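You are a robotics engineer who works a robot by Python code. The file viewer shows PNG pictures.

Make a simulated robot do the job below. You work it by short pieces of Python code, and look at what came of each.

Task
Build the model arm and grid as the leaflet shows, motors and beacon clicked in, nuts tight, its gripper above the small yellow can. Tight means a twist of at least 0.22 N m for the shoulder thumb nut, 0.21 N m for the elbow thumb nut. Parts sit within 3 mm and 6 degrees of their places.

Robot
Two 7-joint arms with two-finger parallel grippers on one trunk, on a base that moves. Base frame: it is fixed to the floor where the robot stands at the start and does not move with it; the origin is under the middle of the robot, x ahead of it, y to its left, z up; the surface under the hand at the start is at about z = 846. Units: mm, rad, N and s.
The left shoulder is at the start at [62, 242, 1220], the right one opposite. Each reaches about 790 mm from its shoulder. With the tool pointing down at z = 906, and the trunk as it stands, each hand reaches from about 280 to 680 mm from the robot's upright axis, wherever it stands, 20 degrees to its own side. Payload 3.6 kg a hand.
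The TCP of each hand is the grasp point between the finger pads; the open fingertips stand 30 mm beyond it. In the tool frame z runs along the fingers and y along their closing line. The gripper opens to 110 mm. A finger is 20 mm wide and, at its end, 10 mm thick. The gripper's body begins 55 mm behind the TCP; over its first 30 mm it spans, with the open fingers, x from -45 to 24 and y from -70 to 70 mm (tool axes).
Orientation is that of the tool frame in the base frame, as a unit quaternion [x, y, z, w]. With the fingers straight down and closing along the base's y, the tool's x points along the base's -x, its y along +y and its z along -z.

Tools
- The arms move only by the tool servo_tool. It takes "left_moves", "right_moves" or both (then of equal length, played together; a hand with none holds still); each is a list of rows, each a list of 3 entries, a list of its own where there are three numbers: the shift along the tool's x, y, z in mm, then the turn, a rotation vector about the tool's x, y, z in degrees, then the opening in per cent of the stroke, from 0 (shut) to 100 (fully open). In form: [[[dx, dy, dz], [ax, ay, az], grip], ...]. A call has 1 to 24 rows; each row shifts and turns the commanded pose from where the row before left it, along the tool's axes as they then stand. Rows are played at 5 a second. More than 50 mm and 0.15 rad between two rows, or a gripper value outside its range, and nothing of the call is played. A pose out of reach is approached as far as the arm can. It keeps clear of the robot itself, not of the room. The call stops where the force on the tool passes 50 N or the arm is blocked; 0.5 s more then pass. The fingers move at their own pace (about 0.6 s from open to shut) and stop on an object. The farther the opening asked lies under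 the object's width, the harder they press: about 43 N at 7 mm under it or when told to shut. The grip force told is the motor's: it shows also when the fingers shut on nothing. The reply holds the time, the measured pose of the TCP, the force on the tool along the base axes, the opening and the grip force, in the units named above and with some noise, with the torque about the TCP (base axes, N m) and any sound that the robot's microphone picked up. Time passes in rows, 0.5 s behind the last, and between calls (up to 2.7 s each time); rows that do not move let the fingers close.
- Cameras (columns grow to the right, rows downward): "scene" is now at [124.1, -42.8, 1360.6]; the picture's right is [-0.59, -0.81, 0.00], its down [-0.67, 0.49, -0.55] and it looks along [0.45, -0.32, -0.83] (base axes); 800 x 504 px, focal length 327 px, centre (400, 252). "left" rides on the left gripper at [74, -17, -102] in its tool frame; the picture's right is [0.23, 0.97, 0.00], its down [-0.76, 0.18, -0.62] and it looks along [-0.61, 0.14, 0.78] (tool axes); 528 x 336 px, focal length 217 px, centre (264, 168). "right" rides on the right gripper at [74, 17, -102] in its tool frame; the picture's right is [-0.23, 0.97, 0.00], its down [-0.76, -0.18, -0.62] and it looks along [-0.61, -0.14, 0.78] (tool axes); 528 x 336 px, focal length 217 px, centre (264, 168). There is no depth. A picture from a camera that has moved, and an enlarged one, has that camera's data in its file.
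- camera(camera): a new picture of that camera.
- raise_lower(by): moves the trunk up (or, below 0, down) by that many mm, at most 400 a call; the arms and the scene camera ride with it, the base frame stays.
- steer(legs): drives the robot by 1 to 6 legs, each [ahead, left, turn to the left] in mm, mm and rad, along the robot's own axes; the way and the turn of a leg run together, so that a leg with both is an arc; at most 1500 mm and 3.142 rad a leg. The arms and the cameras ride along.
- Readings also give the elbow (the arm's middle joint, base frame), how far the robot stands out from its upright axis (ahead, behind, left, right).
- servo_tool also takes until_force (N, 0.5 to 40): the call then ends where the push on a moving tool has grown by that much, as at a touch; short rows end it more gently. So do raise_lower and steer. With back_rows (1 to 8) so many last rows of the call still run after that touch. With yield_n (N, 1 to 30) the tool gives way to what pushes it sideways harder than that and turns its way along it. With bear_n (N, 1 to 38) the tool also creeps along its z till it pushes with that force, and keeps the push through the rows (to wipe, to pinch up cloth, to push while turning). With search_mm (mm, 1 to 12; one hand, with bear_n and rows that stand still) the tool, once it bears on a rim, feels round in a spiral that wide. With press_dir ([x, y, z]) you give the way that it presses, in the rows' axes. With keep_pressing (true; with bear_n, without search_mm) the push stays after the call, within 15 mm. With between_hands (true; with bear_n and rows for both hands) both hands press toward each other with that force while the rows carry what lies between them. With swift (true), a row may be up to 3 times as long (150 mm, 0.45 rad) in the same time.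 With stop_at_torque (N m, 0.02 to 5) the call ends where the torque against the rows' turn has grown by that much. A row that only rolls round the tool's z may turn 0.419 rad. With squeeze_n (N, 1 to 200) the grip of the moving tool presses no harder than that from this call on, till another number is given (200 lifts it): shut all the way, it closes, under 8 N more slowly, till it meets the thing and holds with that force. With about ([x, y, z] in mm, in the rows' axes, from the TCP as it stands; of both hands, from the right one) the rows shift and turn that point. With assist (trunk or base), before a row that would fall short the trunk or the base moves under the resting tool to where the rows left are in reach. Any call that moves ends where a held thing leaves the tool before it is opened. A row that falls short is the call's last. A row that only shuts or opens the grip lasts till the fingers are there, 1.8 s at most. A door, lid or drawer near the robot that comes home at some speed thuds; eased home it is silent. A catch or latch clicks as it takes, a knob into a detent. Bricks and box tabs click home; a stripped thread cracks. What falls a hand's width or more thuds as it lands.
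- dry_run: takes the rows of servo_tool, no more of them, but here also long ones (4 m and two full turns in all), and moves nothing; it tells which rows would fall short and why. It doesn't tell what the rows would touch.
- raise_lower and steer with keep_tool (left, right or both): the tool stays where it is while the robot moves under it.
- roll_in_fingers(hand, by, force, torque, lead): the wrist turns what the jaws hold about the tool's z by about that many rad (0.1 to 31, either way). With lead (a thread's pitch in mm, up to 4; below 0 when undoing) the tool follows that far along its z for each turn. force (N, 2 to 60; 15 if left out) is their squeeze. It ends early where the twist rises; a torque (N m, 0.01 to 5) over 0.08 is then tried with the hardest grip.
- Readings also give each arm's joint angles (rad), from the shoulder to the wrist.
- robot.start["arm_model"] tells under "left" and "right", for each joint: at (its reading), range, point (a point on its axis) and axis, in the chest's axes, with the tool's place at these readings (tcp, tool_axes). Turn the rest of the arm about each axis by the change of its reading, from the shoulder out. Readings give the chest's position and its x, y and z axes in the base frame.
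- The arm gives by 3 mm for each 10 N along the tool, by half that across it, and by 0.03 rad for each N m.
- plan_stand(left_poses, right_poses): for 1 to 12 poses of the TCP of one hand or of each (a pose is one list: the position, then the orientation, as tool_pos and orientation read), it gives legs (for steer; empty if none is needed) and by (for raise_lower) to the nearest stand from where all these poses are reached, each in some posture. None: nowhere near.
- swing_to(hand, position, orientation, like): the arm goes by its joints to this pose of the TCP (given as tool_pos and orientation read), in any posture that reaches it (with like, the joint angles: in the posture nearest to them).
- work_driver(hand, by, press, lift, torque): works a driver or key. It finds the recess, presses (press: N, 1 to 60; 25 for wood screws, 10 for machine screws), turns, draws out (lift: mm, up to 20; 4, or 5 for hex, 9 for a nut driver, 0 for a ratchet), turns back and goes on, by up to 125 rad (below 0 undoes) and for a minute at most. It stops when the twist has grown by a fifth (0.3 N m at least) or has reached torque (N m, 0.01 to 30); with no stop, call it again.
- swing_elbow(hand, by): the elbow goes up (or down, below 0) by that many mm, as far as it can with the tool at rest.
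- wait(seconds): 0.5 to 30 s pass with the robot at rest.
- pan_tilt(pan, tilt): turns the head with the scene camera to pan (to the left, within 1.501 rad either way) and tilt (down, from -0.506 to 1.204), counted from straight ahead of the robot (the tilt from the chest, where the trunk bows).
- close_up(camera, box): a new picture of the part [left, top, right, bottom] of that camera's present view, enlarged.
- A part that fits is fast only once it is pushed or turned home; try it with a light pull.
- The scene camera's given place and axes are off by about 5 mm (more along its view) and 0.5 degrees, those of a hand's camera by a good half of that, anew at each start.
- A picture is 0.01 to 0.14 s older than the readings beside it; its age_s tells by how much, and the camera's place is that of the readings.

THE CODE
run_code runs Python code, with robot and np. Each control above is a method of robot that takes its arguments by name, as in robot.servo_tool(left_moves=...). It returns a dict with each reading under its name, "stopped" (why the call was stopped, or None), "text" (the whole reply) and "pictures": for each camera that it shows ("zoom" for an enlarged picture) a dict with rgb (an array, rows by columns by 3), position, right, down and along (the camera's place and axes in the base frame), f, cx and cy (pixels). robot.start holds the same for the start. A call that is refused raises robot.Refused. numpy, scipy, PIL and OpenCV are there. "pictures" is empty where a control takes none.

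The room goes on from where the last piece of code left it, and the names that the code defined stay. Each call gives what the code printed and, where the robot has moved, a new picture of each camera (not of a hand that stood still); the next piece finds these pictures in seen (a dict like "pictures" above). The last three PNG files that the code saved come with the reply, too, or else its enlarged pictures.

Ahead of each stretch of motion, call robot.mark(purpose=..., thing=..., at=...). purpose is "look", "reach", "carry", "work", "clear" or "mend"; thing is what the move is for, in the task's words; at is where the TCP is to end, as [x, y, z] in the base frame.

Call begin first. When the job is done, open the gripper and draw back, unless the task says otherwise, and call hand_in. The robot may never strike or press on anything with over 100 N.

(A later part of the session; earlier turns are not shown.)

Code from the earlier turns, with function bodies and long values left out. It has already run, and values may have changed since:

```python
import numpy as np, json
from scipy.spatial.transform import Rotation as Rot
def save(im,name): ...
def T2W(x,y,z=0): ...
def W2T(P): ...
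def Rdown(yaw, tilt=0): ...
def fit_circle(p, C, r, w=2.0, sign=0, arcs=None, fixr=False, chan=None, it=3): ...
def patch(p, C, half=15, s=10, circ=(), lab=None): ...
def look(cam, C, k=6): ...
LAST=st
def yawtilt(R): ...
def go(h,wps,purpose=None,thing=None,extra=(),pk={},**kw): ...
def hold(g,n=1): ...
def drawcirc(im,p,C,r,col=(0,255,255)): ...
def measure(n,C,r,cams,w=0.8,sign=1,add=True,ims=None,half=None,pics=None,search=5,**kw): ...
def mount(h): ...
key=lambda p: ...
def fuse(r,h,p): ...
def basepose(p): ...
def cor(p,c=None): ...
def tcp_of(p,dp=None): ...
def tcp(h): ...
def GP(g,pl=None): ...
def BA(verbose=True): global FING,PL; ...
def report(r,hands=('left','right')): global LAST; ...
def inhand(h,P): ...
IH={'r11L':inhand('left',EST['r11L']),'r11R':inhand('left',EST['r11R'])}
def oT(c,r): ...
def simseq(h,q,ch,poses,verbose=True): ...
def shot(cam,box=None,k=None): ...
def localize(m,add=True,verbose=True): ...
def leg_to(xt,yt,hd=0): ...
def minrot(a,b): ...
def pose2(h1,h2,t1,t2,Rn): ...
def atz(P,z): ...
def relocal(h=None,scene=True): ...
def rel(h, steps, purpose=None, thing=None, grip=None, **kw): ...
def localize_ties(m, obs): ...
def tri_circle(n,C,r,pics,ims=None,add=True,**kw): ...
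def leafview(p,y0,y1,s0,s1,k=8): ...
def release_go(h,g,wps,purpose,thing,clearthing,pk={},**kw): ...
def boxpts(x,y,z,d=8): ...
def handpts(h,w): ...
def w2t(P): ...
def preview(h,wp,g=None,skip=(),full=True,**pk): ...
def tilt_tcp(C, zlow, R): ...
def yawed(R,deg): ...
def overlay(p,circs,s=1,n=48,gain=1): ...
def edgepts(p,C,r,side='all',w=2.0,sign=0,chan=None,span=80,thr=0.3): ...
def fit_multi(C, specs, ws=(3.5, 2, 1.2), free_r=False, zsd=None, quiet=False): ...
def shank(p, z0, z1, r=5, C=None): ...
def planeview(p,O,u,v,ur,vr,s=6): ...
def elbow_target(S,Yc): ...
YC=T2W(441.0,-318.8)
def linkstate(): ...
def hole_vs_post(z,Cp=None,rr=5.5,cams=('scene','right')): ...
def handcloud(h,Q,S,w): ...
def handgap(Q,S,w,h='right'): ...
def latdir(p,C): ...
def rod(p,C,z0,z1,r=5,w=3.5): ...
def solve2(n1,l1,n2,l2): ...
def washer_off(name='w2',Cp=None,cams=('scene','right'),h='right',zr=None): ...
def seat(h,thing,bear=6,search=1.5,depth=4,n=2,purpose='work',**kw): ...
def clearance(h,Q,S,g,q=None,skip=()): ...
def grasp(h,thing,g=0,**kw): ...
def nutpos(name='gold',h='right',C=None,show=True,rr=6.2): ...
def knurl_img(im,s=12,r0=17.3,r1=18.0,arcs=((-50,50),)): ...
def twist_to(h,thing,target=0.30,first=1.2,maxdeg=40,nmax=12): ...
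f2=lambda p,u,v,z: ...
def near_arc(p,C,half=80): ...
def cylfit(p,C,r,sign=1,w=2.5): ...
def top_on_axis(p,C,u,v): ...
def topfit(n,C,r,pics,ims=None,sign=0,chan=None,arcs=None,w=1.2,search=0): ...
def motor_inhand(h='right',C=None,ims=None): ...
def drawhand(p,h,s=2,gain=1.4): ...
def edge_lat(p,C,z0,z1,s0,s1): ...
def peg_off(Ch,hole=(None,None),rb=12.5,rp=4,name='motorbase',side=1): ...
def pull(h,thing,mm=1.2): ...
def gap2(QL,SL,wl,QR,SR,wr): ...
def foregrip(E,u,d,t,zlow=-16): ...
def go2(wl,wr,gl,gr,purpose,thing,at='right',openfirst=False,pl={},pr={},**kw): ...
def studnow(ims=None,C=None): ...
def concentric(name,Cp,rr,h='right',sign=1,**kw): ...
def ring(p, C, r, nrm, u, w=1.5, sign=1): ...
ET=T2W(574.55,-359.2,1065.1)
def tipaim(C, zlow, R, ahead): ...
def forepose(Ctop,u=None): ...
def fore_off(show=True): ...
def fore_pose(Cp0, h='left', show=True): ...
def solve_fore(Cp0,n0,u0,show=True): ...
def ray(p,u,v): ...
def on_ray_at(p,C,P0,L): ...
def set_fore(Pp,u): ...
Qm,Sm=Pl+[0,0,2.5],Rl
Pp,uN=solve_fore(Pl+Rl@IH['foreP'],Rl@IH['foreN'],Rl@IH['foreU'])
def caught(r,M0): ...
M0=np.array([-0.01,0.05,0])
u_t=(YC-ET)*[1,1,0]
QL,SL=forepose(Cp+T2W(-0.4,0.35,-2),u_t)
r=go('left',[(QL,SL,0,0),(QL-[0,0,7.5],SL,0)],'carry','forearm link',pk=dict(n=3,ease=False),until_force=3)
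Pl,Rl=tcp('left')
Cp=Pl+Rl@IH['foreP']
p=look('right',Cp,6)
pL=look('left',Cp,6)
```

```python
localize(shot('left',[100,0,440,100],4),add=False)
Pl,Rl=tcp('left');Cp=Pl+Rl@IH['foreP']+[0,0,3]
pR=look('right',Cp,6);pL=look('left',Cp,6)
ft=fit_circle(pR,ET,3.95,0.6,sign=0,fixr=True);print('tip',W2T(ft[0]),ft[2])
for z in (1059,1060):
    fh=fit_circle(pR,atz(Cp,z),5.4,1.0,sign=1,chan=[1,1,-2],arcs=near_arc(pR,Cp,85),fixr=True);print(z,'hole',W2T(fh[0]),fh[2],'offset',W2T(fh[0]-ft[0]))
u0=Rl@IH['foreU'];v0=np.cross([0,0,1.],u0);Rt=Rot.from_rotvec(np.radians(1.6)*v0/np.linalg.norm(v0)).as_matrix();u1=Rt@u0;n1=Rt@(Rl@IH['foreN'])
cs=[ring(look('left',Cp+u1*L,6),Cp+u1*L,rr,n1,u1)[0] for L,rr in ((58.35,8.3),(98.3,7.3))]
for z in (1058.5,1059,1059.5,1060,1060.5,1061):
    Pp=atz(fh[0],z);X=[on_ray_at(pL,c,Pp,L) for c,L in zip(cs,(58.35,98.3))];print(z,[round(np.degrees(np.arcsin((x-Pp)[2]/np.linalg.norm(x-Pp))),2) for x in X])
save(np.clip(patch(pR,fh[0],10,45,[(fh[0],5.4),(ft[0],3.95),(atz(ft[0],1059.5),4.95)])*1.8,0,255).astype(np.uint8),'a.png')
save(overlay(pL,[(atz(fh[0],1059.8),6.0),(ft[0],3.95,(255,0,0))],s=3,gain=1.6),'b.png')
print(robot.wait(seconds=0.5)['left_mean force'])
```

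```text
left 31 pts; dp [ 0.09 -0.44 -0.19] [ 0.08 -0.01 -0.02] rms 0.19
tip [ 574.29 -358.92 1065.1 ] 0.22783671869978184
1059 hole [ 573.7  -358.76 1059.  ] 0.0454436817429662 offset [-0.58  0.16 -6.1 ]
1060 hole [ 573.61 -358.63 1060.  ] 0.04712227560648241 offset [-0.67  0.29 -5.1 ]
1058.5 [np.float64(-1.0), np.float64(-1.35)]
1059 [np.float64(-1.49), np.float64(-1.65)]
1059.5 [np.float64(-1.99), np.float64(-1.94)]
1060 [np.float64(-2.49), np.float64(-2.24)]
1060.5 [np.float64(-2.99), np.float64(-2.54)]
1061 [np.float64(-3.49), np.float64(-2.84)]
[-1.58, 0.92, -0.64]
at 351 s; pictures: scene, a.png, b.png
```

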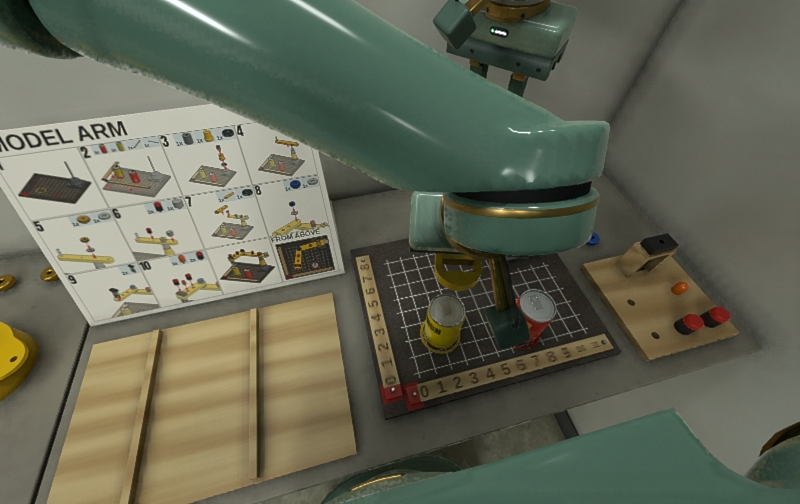

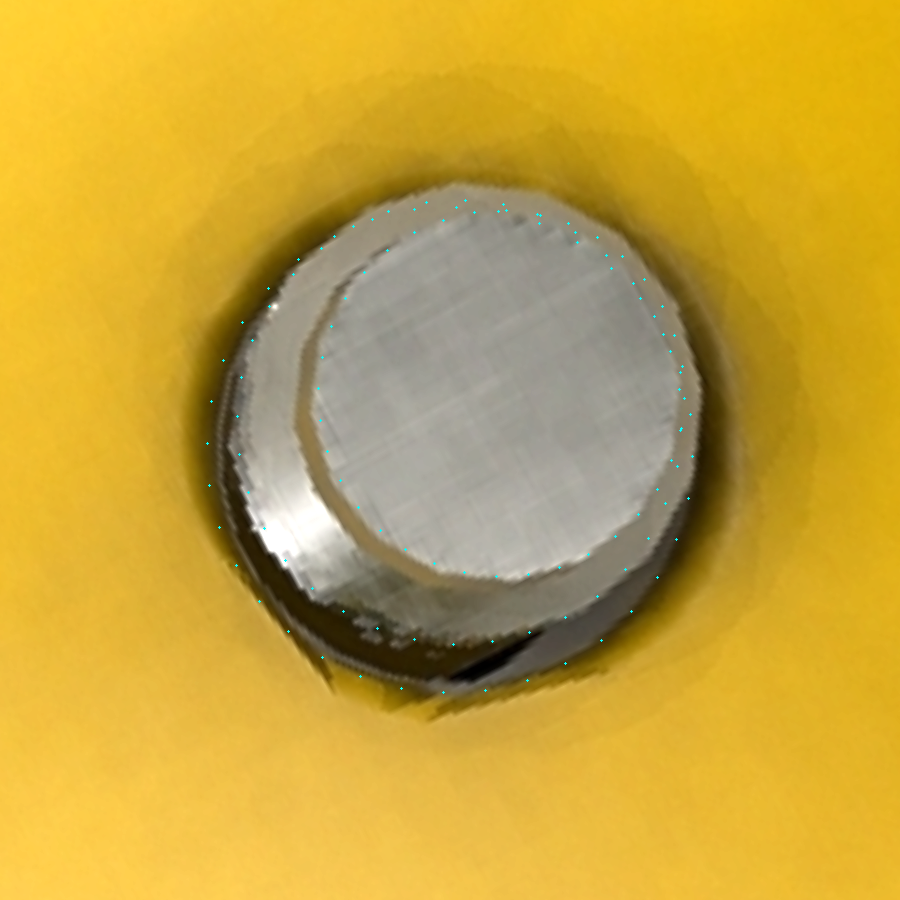

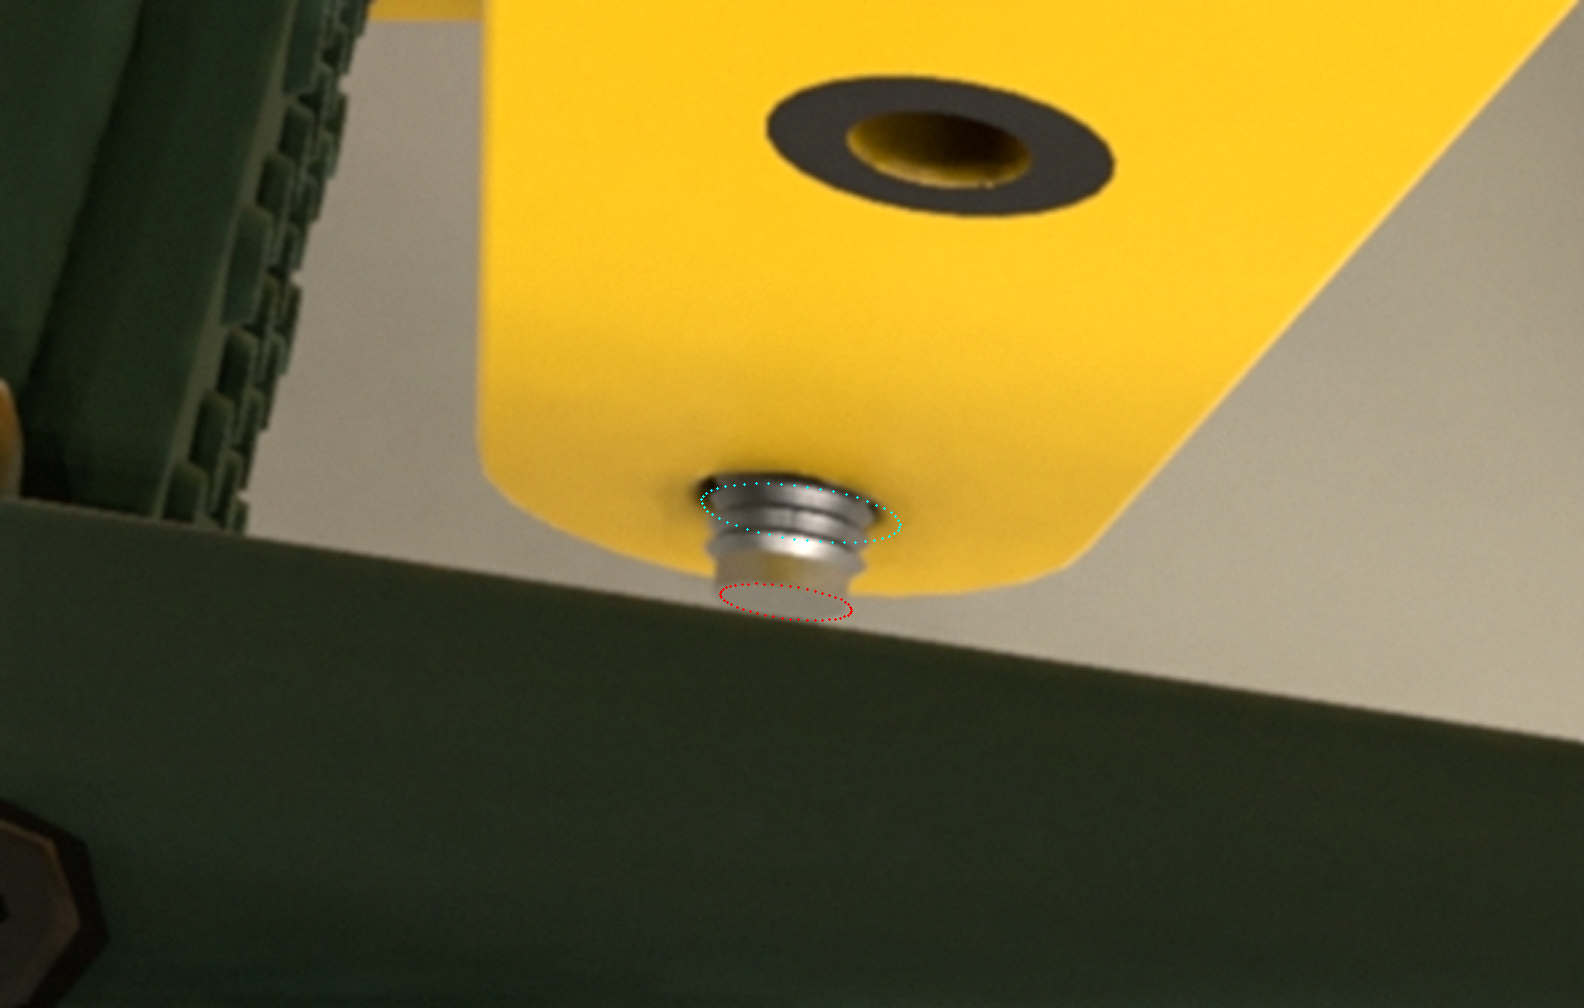

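```python
Pp=T2W(573.8,-359.0,1059.3);X=on_ray_at(pL,cs[1],Pp,98.3);uN=(X-Pp)/98.3;set_fore(Pp,uN)
Pl,Rl=tcp('left');Bt=Pp-14*(Rl@IH['foreN'])
QL,SL=forepose(Bt+T2W(-0.35,0.3,14.3),u_t);print(W2T(Bt),W2T(QL-Pl),yawtilt(SL))
r=go('left',[(QL,SL,0)],'mend','forearm link',pk=dict(n=3),extra=hold(0,2))
def fore_state():
    localize(shot('left',[100,0,440,110],4),add=False)
    Pl,Rl=tcp('left');Cp=Pl+Rl@IH['foreP'];u=Rl@IH['foreU'];n=Rl@IH['foreN']
    pR=look('right',Cp,6);pL=look('left',Cp,6)
    cs=[ring(look('left',Cp+u*L,6),Cp+u*L,rr,n,u)[0] for L,rr in ((58.35,8.3),(98.3,7.3))]
    print('P by pose',W2T(Cp),'slope',round(np.degrees(np.arcsin(u[2])),2),'rings along-ray shift',[round((c-(Cp+u*L))@u,2) for c,L in zip(cs,(58.35,98.3))])
    save(np.clip(patch(pR,atz(ET,Cp[2]),10,45,[(ET,3.95),(atz(ET,Cp[2]),5.45)])*1.8,0,255).astype(np.uint8),'a.png')
    save(overlay(pL,[(Cp,6.0),(ET,3.95,(255,0,0))],s=2,gain=1.6),'b.png');return Cp
Cp=fore_state()
```

```text
[ 574.23 -359.19 1045.31] [ 0.35 -0.33  4.09] (-17.08, 26.05, 0.29)
   left_mean force : [-0.29, 0.33, -1.44]
left T [ 462.91 -324.21 1073.05] read-fk [ 0.29  0.12 -0.23] ytr (-17.26, 25.64, 0.39) F [0.1, -0.7, -0.2] M [0.0, 0.06, 0.0] w 49.0 43.0
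   q [ 2.2  -0.23 -1.81  1.84 -2.03  1.42 -1.74] elbow [ 451.  -42. 1356.] sw 56
t 351.6 out [535.0, 313.0, 306.0, 504.0] chest z 1220.8
   off aim [-2.76  1.73 -0.08] [ 0.27  0.33 -0.18]
left 33 pts; dp [-0.24 -0.24  0.15] [ 0.03 -0.   -0.04] rms 0.2
P by pose [ 570.91 -357.7  1058.37] slope 0.43 rings along-ray shift [np.float64(-5.54), np.float64(-4.84)]
at 352 s; pictures: scene, left, a.png, b.png
```

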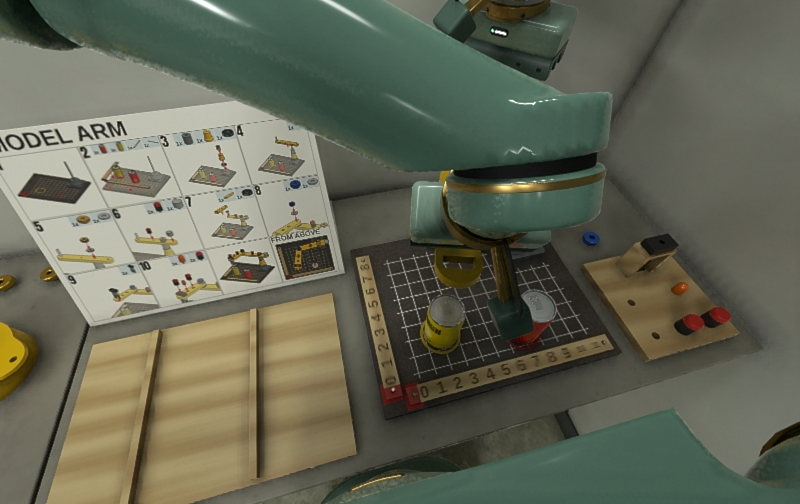

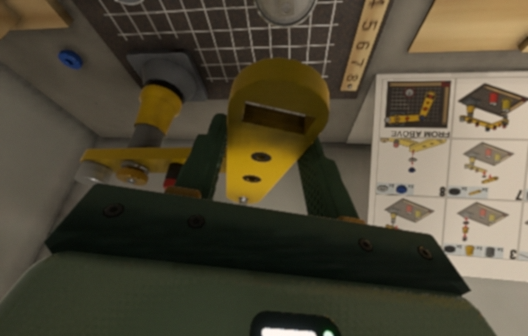

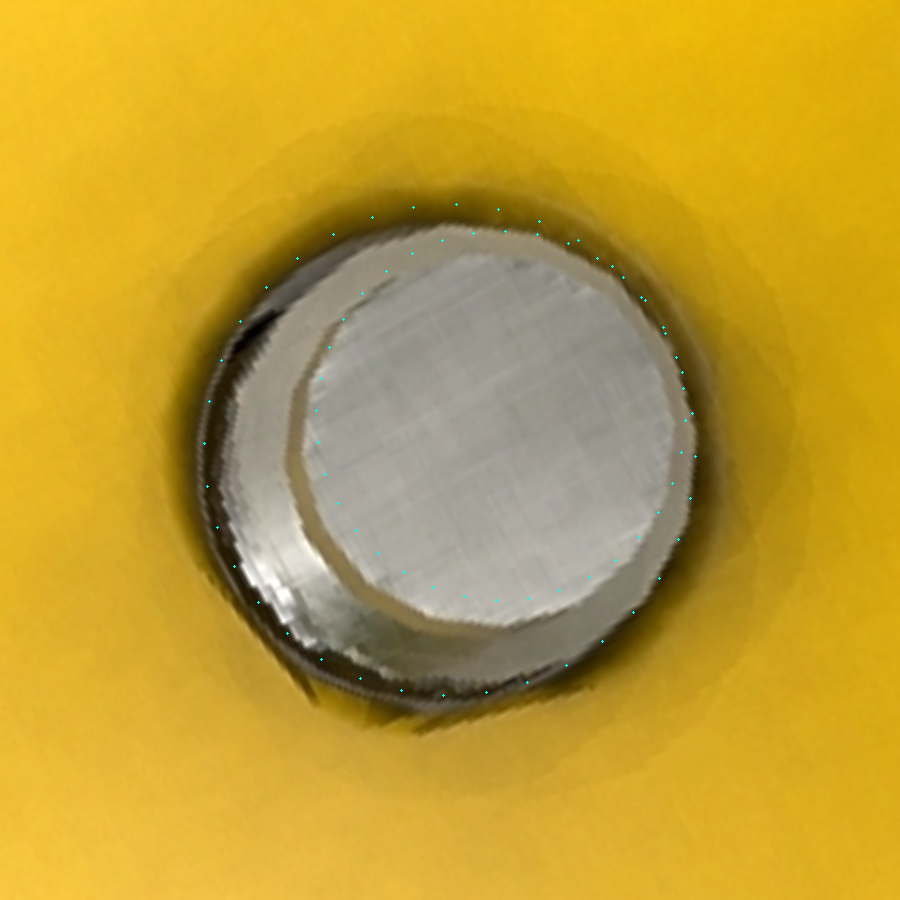

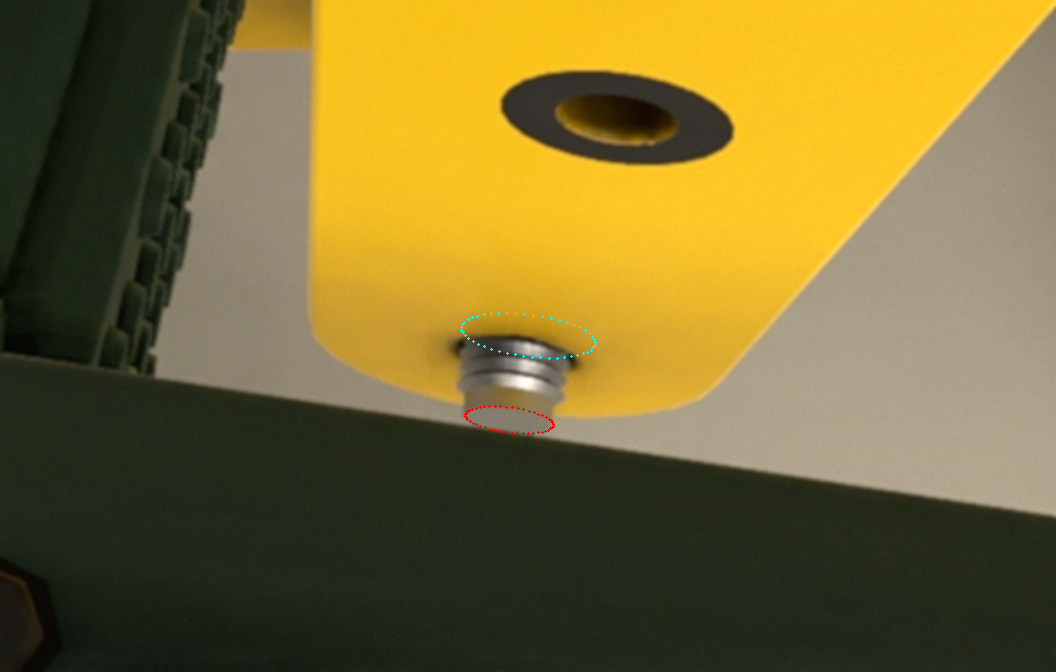

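```python
def refit_fore(xy,z0):
    Pl,Rl=tcp('left');u=Rl@IH['foreU'];n=Rl@IH['foreN'];Cp=atz(xy,z0);pL=look('left',Cp,6)
    cs=[ring(look('left',Cp+u*L,6),Cp+u*L,rr,n,u)[0] for L,rr in ((58.35,8.3),(98.3,7.3))]
    def e(z):
        Pp=atz(xy,z);X=[on_ray_at(pL,c,Pp,L) for c,L in zip(cs,(58.35,98.3))];s=[np.degrees(np.arcsin((x-Pp)[2]/np.linalg.norm(x-Pp))) for x in X];return s,X
    z=min(np.arange(z0-4,z0+4,0.05),key=lambda z:abs(np.diff(e(z)[0])[0]));s,X=e(z);Pp=atz(xy,z);u=(X[1]-Pp)/98.3;d=W2T(u*1000)
    print('pivot z',round(z,2),'slope',np.round(s,2),'azimuth',round(np.degrees(np.arctan2(d[1],d[0])),2));set_fore(Pp,u);return Pp,u
ET=T2W(574.3,-359.0,1065.1)
Pp,uN=refit_fore(T2W(574.2,-358.95,0),1059.6);print(IH['foreP'])
M0=np.array([0,0.06,0])
for steps in ([(0,0,-1.5),(0,0,-1.5)],[(0,0,-3),(0,0,-2)],[(0,0,-4),(0,0,-3)]):
    r=rel('left',steps,'carry','forearm link',until_force=3)
    if r['stopped'] or caught(r,M0): print('caught');break
Cp=fore_state()
```

```text
pivot z 1059.35 slope [0.27 0.27] azimuth 162.94
[-99.28   0.    62.47]
left T [ 463.18 -324.61 1069.48] read-fk [ 1.28 -0.77 -1.78] ytr (-17.23, 25.7, 0.31) F [0.4, 0.0, -1.0] M [0.02, 0.06, -0.03] w 49.0 42.8
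   q [ 2.19 -0.23 -1.81  1.84 -2.04  1.41 -1.74] elbow [ 447.  -43. 1356.] sw 56
t 352.4 out [535.0, 313.0, 306.0, 504.0] chest z 1220.8
   moved [ 0.3  -0.12 -3.26]
left T [ 462.77 -325.38 1065.42] read-fk [ 1.28 -1.12 -1.46] ytr (-17.26, 25.69, 0.3) F [0.2, 0.6, 0.0] M [0.01, 0.02, 0.02] w 49.0 42.8
   q [ 2.19 -0.24 -1.82  1.84 -2.05  1.41 -1.73] elbow [ 451.  -41. 1353.] sw 56
t 353.2 out [535.0, 313.0, 306.0, 504.0] chest z 1220.8
   moved [-0.42 -0.77 -4.06]
left T [ 463.32 -324.6  1057.43] read-fk [-0.64 -1.11 -1.43] ytr (-16.94, 25.68, 0.35) F [-1.8, 1.9, 0.4] M [0.01, 0.0, 0.1] w 49.0 42.7
   q [ 2.17 -0.25 -1.84  1.84 -2.06  1.4  -1.71] elbow [ 450.  -49. 1348.] sw 56
t 353.9 out [534.0, 313.0, 307.0, 504.0] chest z 1219.1
   moved [ 0.56  0.77 -7.99]
left 33 pts; dp [-0.24  1.14 -1.08] [-0.02 -0.07 -0.01] rms 0.19
P by pose [ 574.35 -358.83 1045.8 ] slope 0.18 rings along-ray shift [np.float64(0.02), np.float64(0.01)]
at 354 s; pictures: scene, left, a.png, b.png
```

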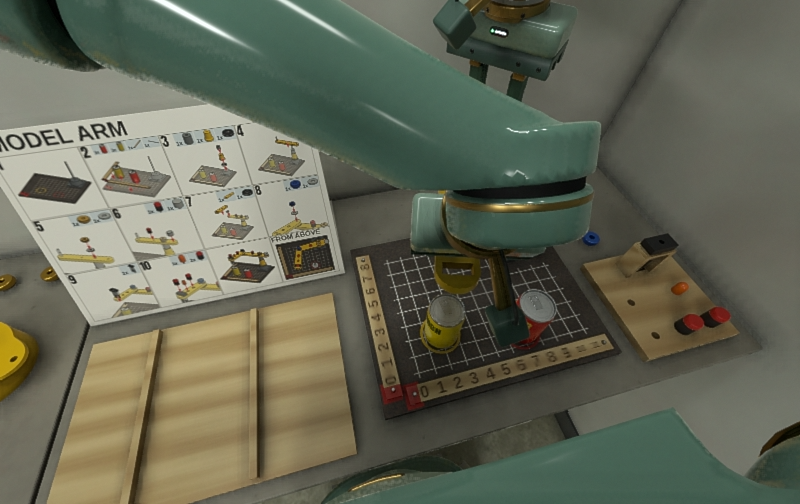

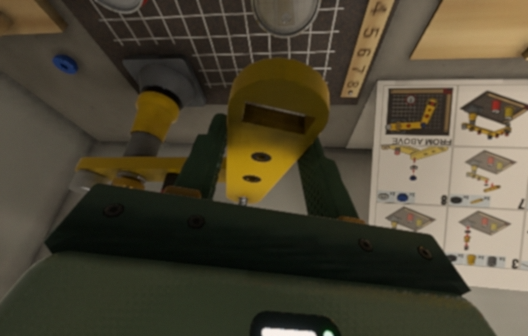

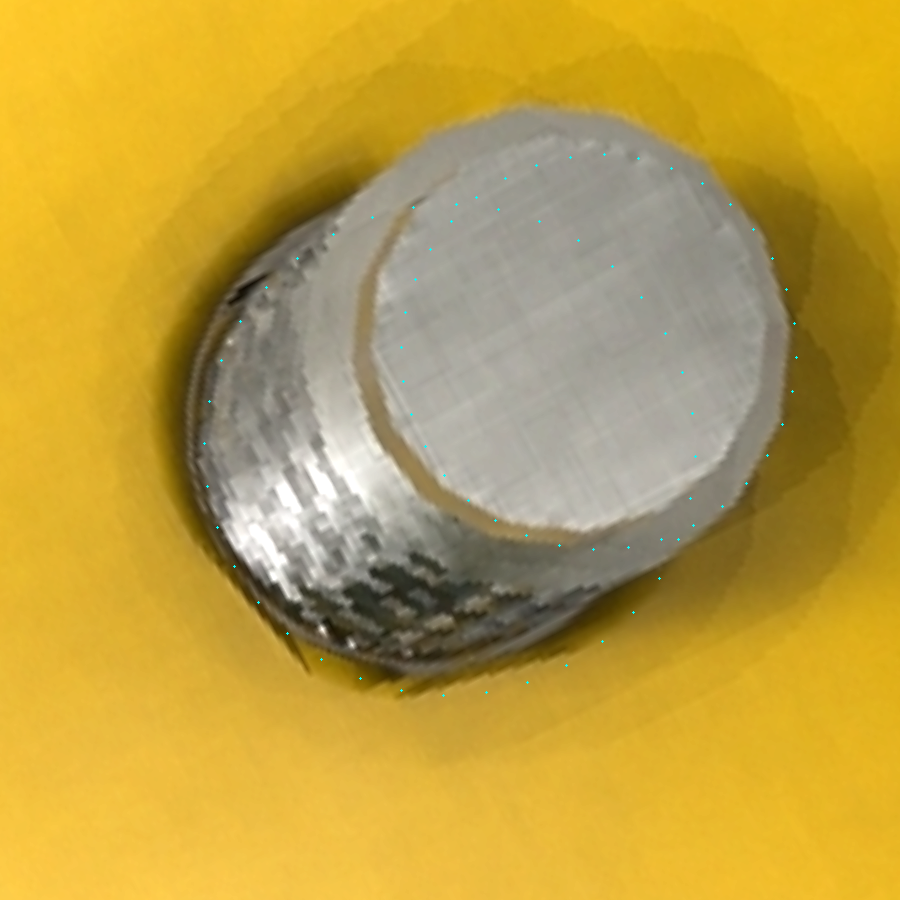

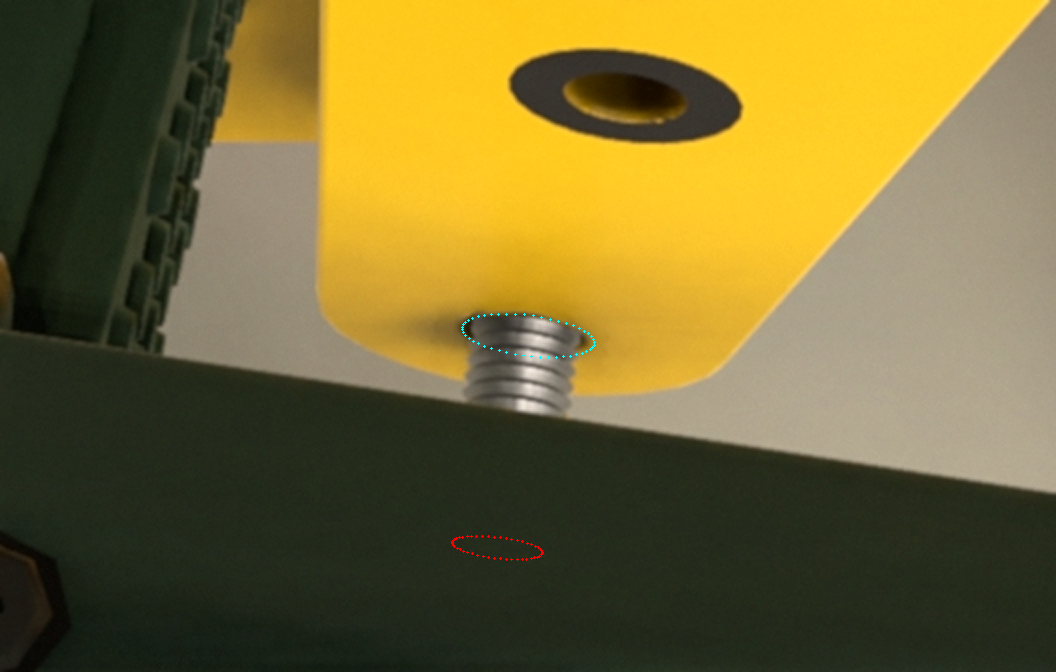

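```python
r=rel('left',[(-0.3,0.4,-1.6),(0,0,-1.4)],'carry','forearm link',until_force=3)
for k in range(4):
    if r['stopped'] or r['left_wrist_torque'][1]<-0.04: break
    r=rel('left',[(0,0,-0.8)],'carry','forearm link')
Cp=fore_state()
relocal('right',scene=False)
p=look('right',atz(ET,1035),3);save(overlay(p,[(ET,3.95,(255,0,0)),(atz(ET,1041.5),19),(T2W(582.5,-446.8,1050),9.9)],s=3,gain=1.6),'a.png')
```

```text
left T [ 463.17 -324.14 1054.82] read-fk [ 0.33 -0.43  1.97] ytr (-17.24, 25.83, 0.34) F [0.2, 0.4, -0.5] M [-0.03, -0.02, 0.01] w 49.0 43.1
   q [ 2.17 -0.25 -1.84  1.84 -2.07  1.4  -1.7 ] elbow [ 451.  -43. 1348.] sw 56
t 354.7 out [535.0, 313.0, 306.0, 504.0] chest z 1219.1
   moved [ 0.3   0.69 -4.19]
left T [ 463.17 -324.18 1054.75] read-fk [ 0.32 -0.34  1.91] ytr (-17.17, 25.85, 0.32) F [-0.4, 0.0, 0.3] M [-0.08, -0.12, 0.04] w 49.0 43.3
   q [ 2.17 -0.25 -1.84  1.84 -2.07  1.4  -1.7 ] elbow [ 451.  -43. 1348.] sw 56
t 355.1 out [535.0, 313.0, 306.0, 504.0] chest z 1219.1
   moved [ 0.   -0.04 -0.07]
left 32 pts; dp [-0.31  0.01 -0.59] [ 0.03 -0.05 -0.02] rms 0.18
P by pose [ 573.95 -358.96 1042.03] slope 0.06 rings along-ray shift [np.float64(-0.01), np.float64(0.01)]
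right 27 pts; dp [-0.14  0.37 -0.14] [-0.04 -0.03 -0.03] rms 0.19
at 355 s; pictures: scene, left, b.png, a.png
```

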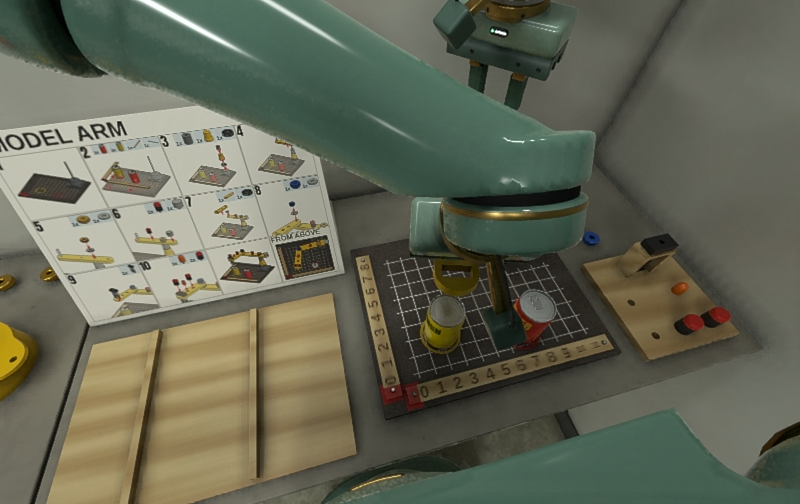

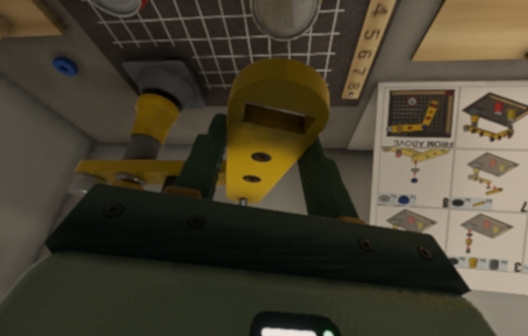

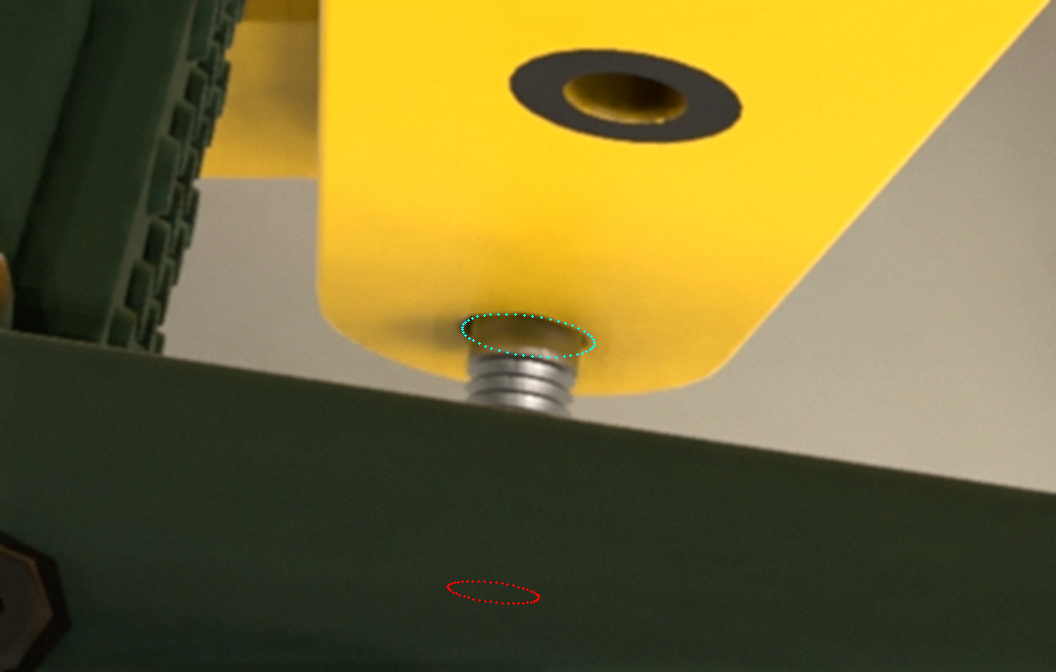

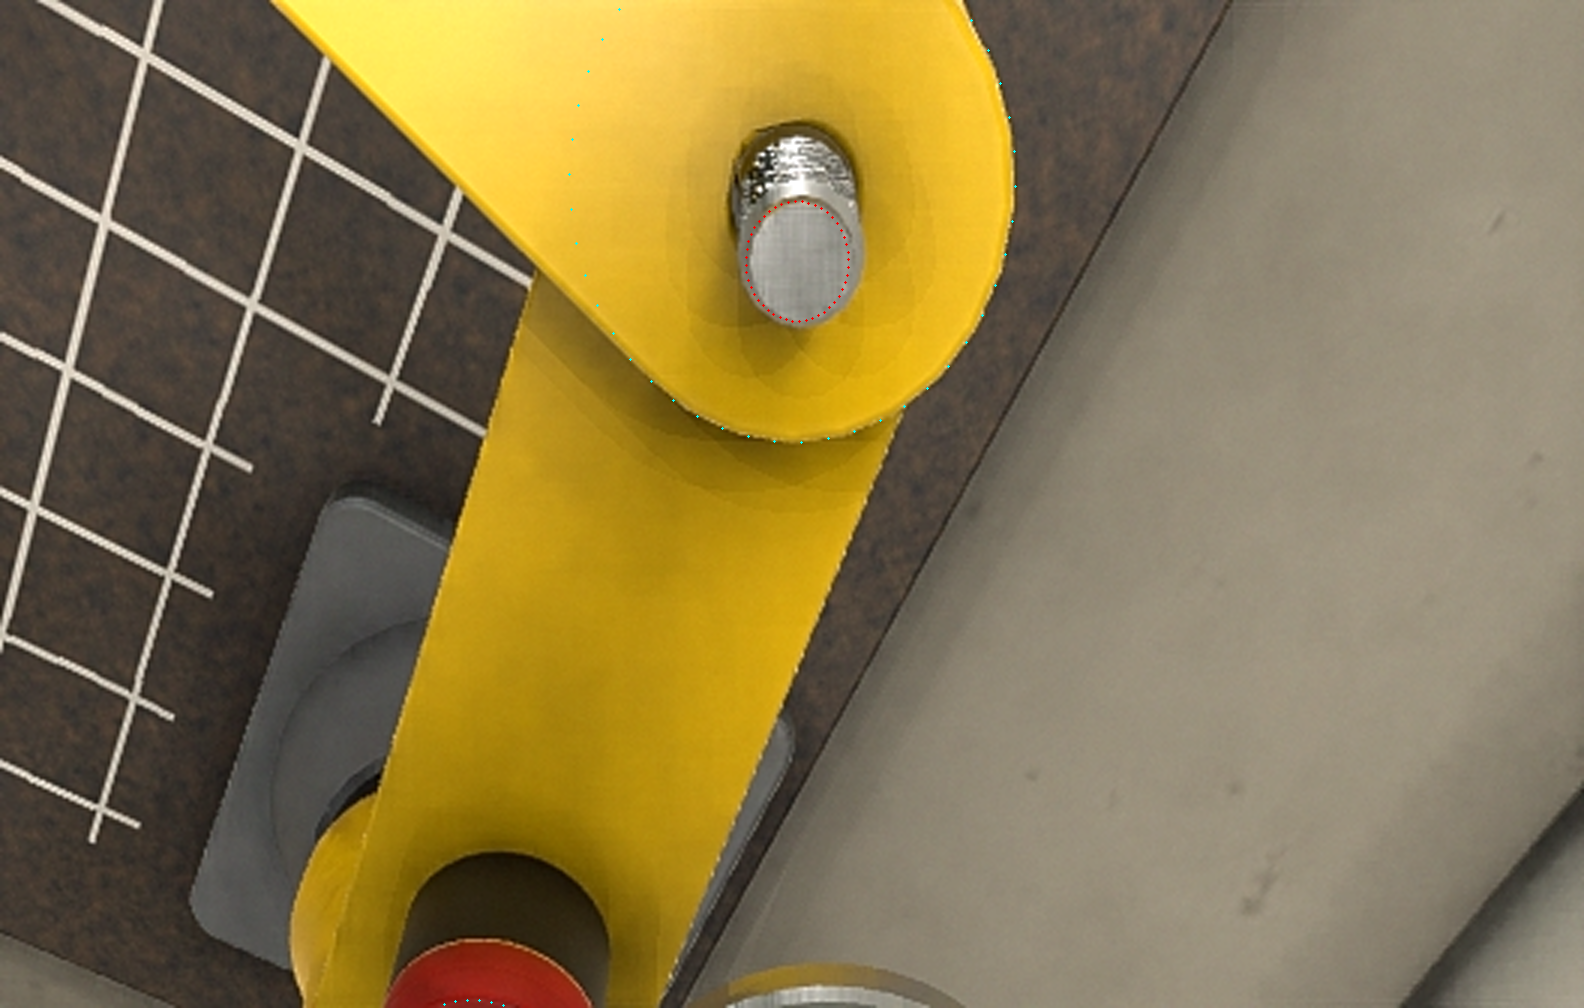

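```python
P,R=tcp('right');C=P+R@IH['w1'];pR=look('right',C,5);f=fit_circle(pR,C,6.3,0.8,sign=0);print('washer in hand',inhand('right',f[0]),IH['w1'],f[1:])
Pl,Rl=tcp('left');u=Rl@IH['foreU'];S_=Pl+Rl@IH['foreP']+140.6*u;print('slot',W2T(S_))
def rz(R,yaw): return Rot.from_euler('z',np.radians(yaw-yawtilt(R)[0])).as_matrix()@R
for y in (-55,-48,-40,-30,-20,0,30,60,90):
    S=rz(R,y);Q=atz(ET,1046)-S@IH['w1'];print(y,round(handgap(Q,S,46)),end='; ')
print();print([(y,round(handgap(atz(ET,1078),Rdown(y,0),40))) for y in range(-60,211,15)])
```

```text
washer in hand [ 2.43 -0.17 27.37] [ 2.57 -0.17 27.35] (np.float64(6.184649777216166), 0.08462124744823063)
slot [ 439.52 -317.79 1042.18]
-55 34; -48 27; -40 20; -30 13; -20 8; 0 6; 30 21; 60 25; 90 23; 
[(-60, 37), (-45, 38), (-30, 27), (-15, 21), (0, 20), (15, 24), (30, 33), (45, 29), (60, 28), (75, 30), (90, 22), (105, 19), (120, 22), (135, 29), (150, 42), (165, 53), (180, 38), (195, 27), (210, 20)]
at 355 s; pictures: 2727_zoom.png
```

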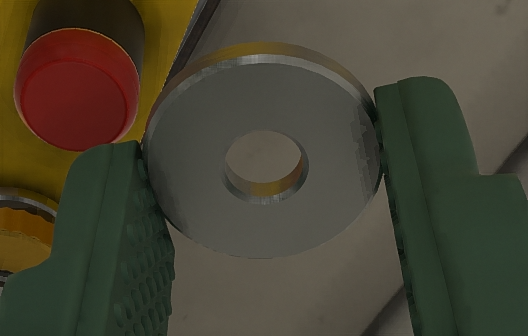

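```python
S=rz(R,-50);Q=atz(ET,1065.1+4+6)-S@IH['w1']
r=go('right',[(Q+T2W(2,-4,20),S,0,15),(Q,S,0)],'carry','steel washer',pk=dict(n=5))
relocal('right',scene=False);P,R=tcp('right');C=P+R@IH['w1'];print('washer-stud',W2T(C-ET))
pR=look('right',C-[0,0,12],4)
save(overlay(pR,[(C,6.3),(ET,3.95,(255,0,0)),(atz(ET,1042),5.45,(255,0,0)),(atz(ET,1041.5),19,(0,255,0))],s=3,gain=1.6),'a.png')
```

```text
right T [ 575.17 -358.86 1103.67] read-fk [-0.14 -1.89 -0.23] ytr (-50.04, 5.29, -0.39) F [0.6, 0.4, -1.7] M [0.02, 0.02, 0.0] w 32.0 42.9
   q [ 2.1   0.67 -1.83  1.9   2.37 -1.83  2.63] elbow [ 428. -598. 1317.] sw 76
t 356.6 out [509.0, 313.0, 306.0, 482.0] chest z 1219.1
   off aim [ 0.64 -0.06  1.1 ] [ 0.03  0.15 -0.03]
right 26 pts; dp [-0.39  0.12  0.38] [-0.03  0.05 -0.11] rms 0.22
washer-stud [ 0.51 -0.57 10.96]
at 357 s; pictures: scene, right, a.png
```

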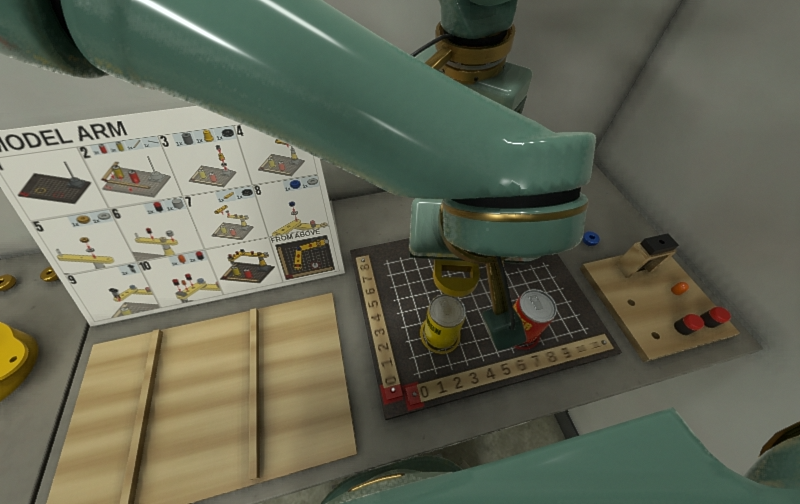

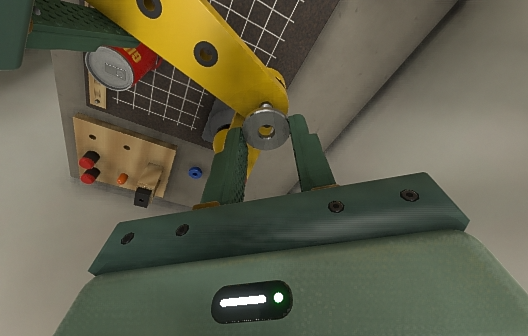

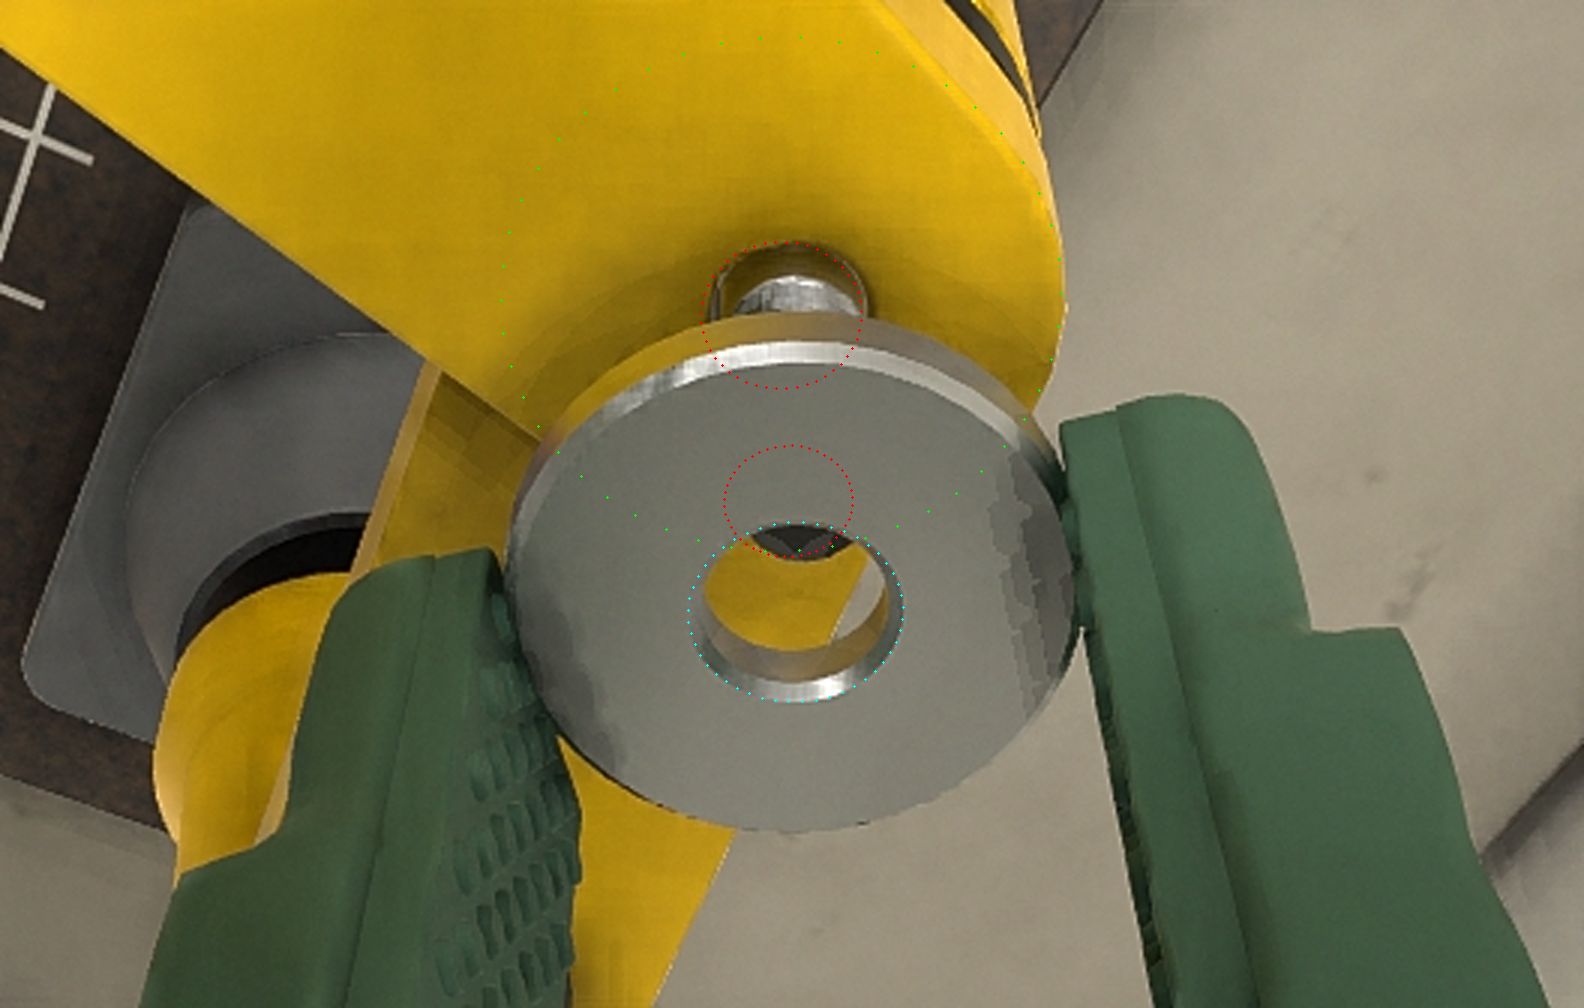

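```python
r=rel('right',[(0,0.45,-4),(0,0,-4),(0,0,-3)],'carry','steel washer',until_force=3)
P,R=tcp('right');C=P+R@IH['w1'];pR=look('right',C,6);print(W2T(C-ET))
fw=fit_circle(pR,C,6.3,0.6,sign=0,fixr=True);print(W2T(fw[0]),fw[2])
save(np.clip(patch(pR,C,10,45,[(C,6.3)])*1.8,0,255).astype(np.uint8),'a.png')
```

```text
STOPPED: stopped in row 3 (right hand): the force on the tool changed by as much as was asked; the commanded pose now lies on the row's line, as far along as the tool got
   stopped in row 3 (right hand) : the force on the tool changed by as much as was asked; the commanded pose now lies on the row's line, as far along as the tool got
right T [ 574.87 -358.33 1095.11] read-fk [-1.07 -0.49 -0.79] ytr (-50.1, 5.4, -0.32) F [-0.1, 0.1, 0.1] M [-0.03, 0.01, 0.01] w 32.0 43.2
   q [ 2.08  0.67 -1.84  1.91  2.34 -1.82  2.63] elbow [ 426. -599. 1311.] sw 76
t 357.8 out [509.0, 313.0, 306.0, 482.0] chest z 1219.1
   moved [-0.24  1.01 -8.42]
[0.33 0.44 2.54]
[ 574.68 -358.63 1067.64] 0.09894045521994066
at 358 s; pictures: scene, right, a.png
```

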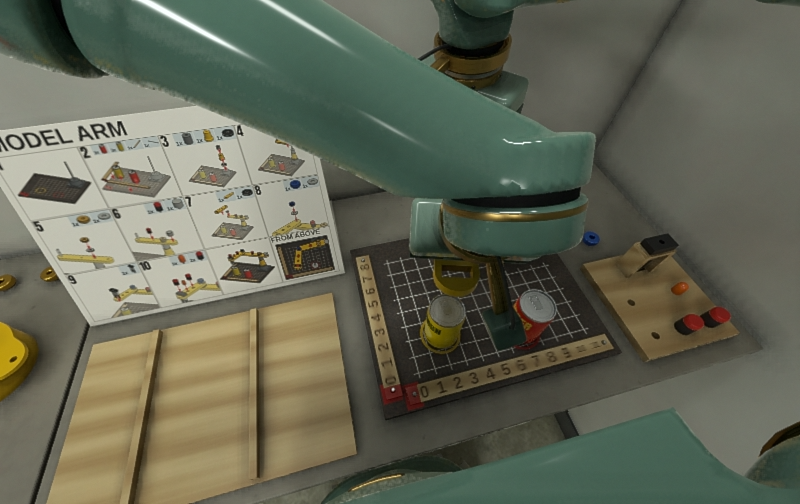

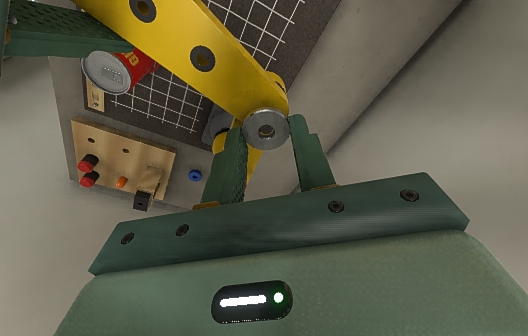

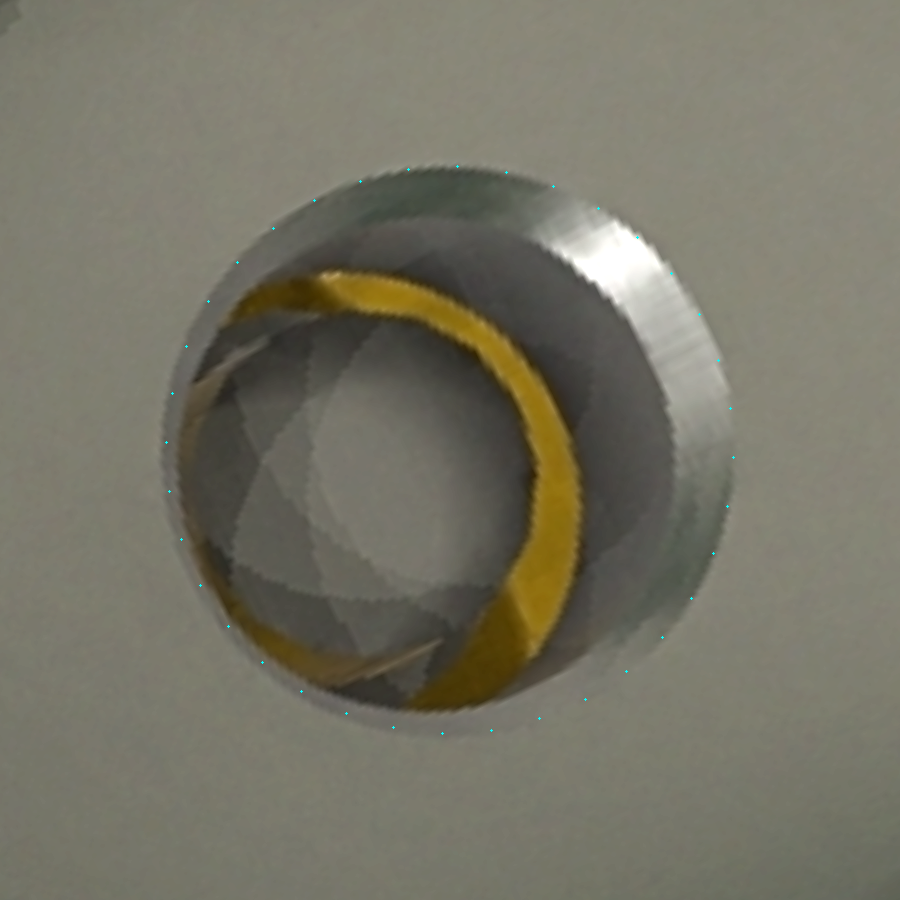

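```python
r=rel('right',[(0,0.15,-2),(0,0,-5),(0,0,-5),(0,0,-4),(0,0,-3),(0,0,-2),(0,0,-1.5)],'carry','steel washer',until_force=4.5)
def w1look():
    P,R=tcp('right');C=P+R@IH['w1'];pR=look('right',C,6);print('washer top',W2T(C),'left F',LAST['left_force'],LAST['left_wrist_torque'])
    save(np.clip(patch(pR,C,14,32,[(C,6.3)])*1.8,0,255).astype(np.uint8),'a.png')
    pL=look('left',atz(ET,1044),6);save(overlay(pL,[(atz(ET,1042),17)],s=3,gain=1.6),'b.png')
w1look()
```

```text
STOPPED: stopped in row 3 (right hand): the force on the tool changed by as much as was asked; the commanded pose now lies on the row's line, as far along as the tool got
   stopped in row 3 (right hand) : the force on the tool changed by as much as was asked; the commanded pose now lies on the row's line, as far along as the tool got
right T [ 575.06 -357.79 1094.83] read-fk [-0.56 -0.85 -0.64] ytr (-50.04, 5.51, -0.4) F [0.6, -2.6, 2.0] M [-0.05, -0.01, -0.05] w 31.8 42.2
   q [ 2.08  0.67 -1.84  1.91  2.34 -1.82  2.63] elbow [ 429. -599. 1314.] sw 75
t 358.9 out [510.0, 313.0, 306.0, 481.0] chest z 1219.1
   moved [ 0.19  0.54 -0.28]
washer top [ 574.83 -358.08 1067.36] left F [0.5, 0.2, -0.2] [-0.05, -0.08, 0.03]
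at 359 s; pictures: scene, a.png, b.png
```

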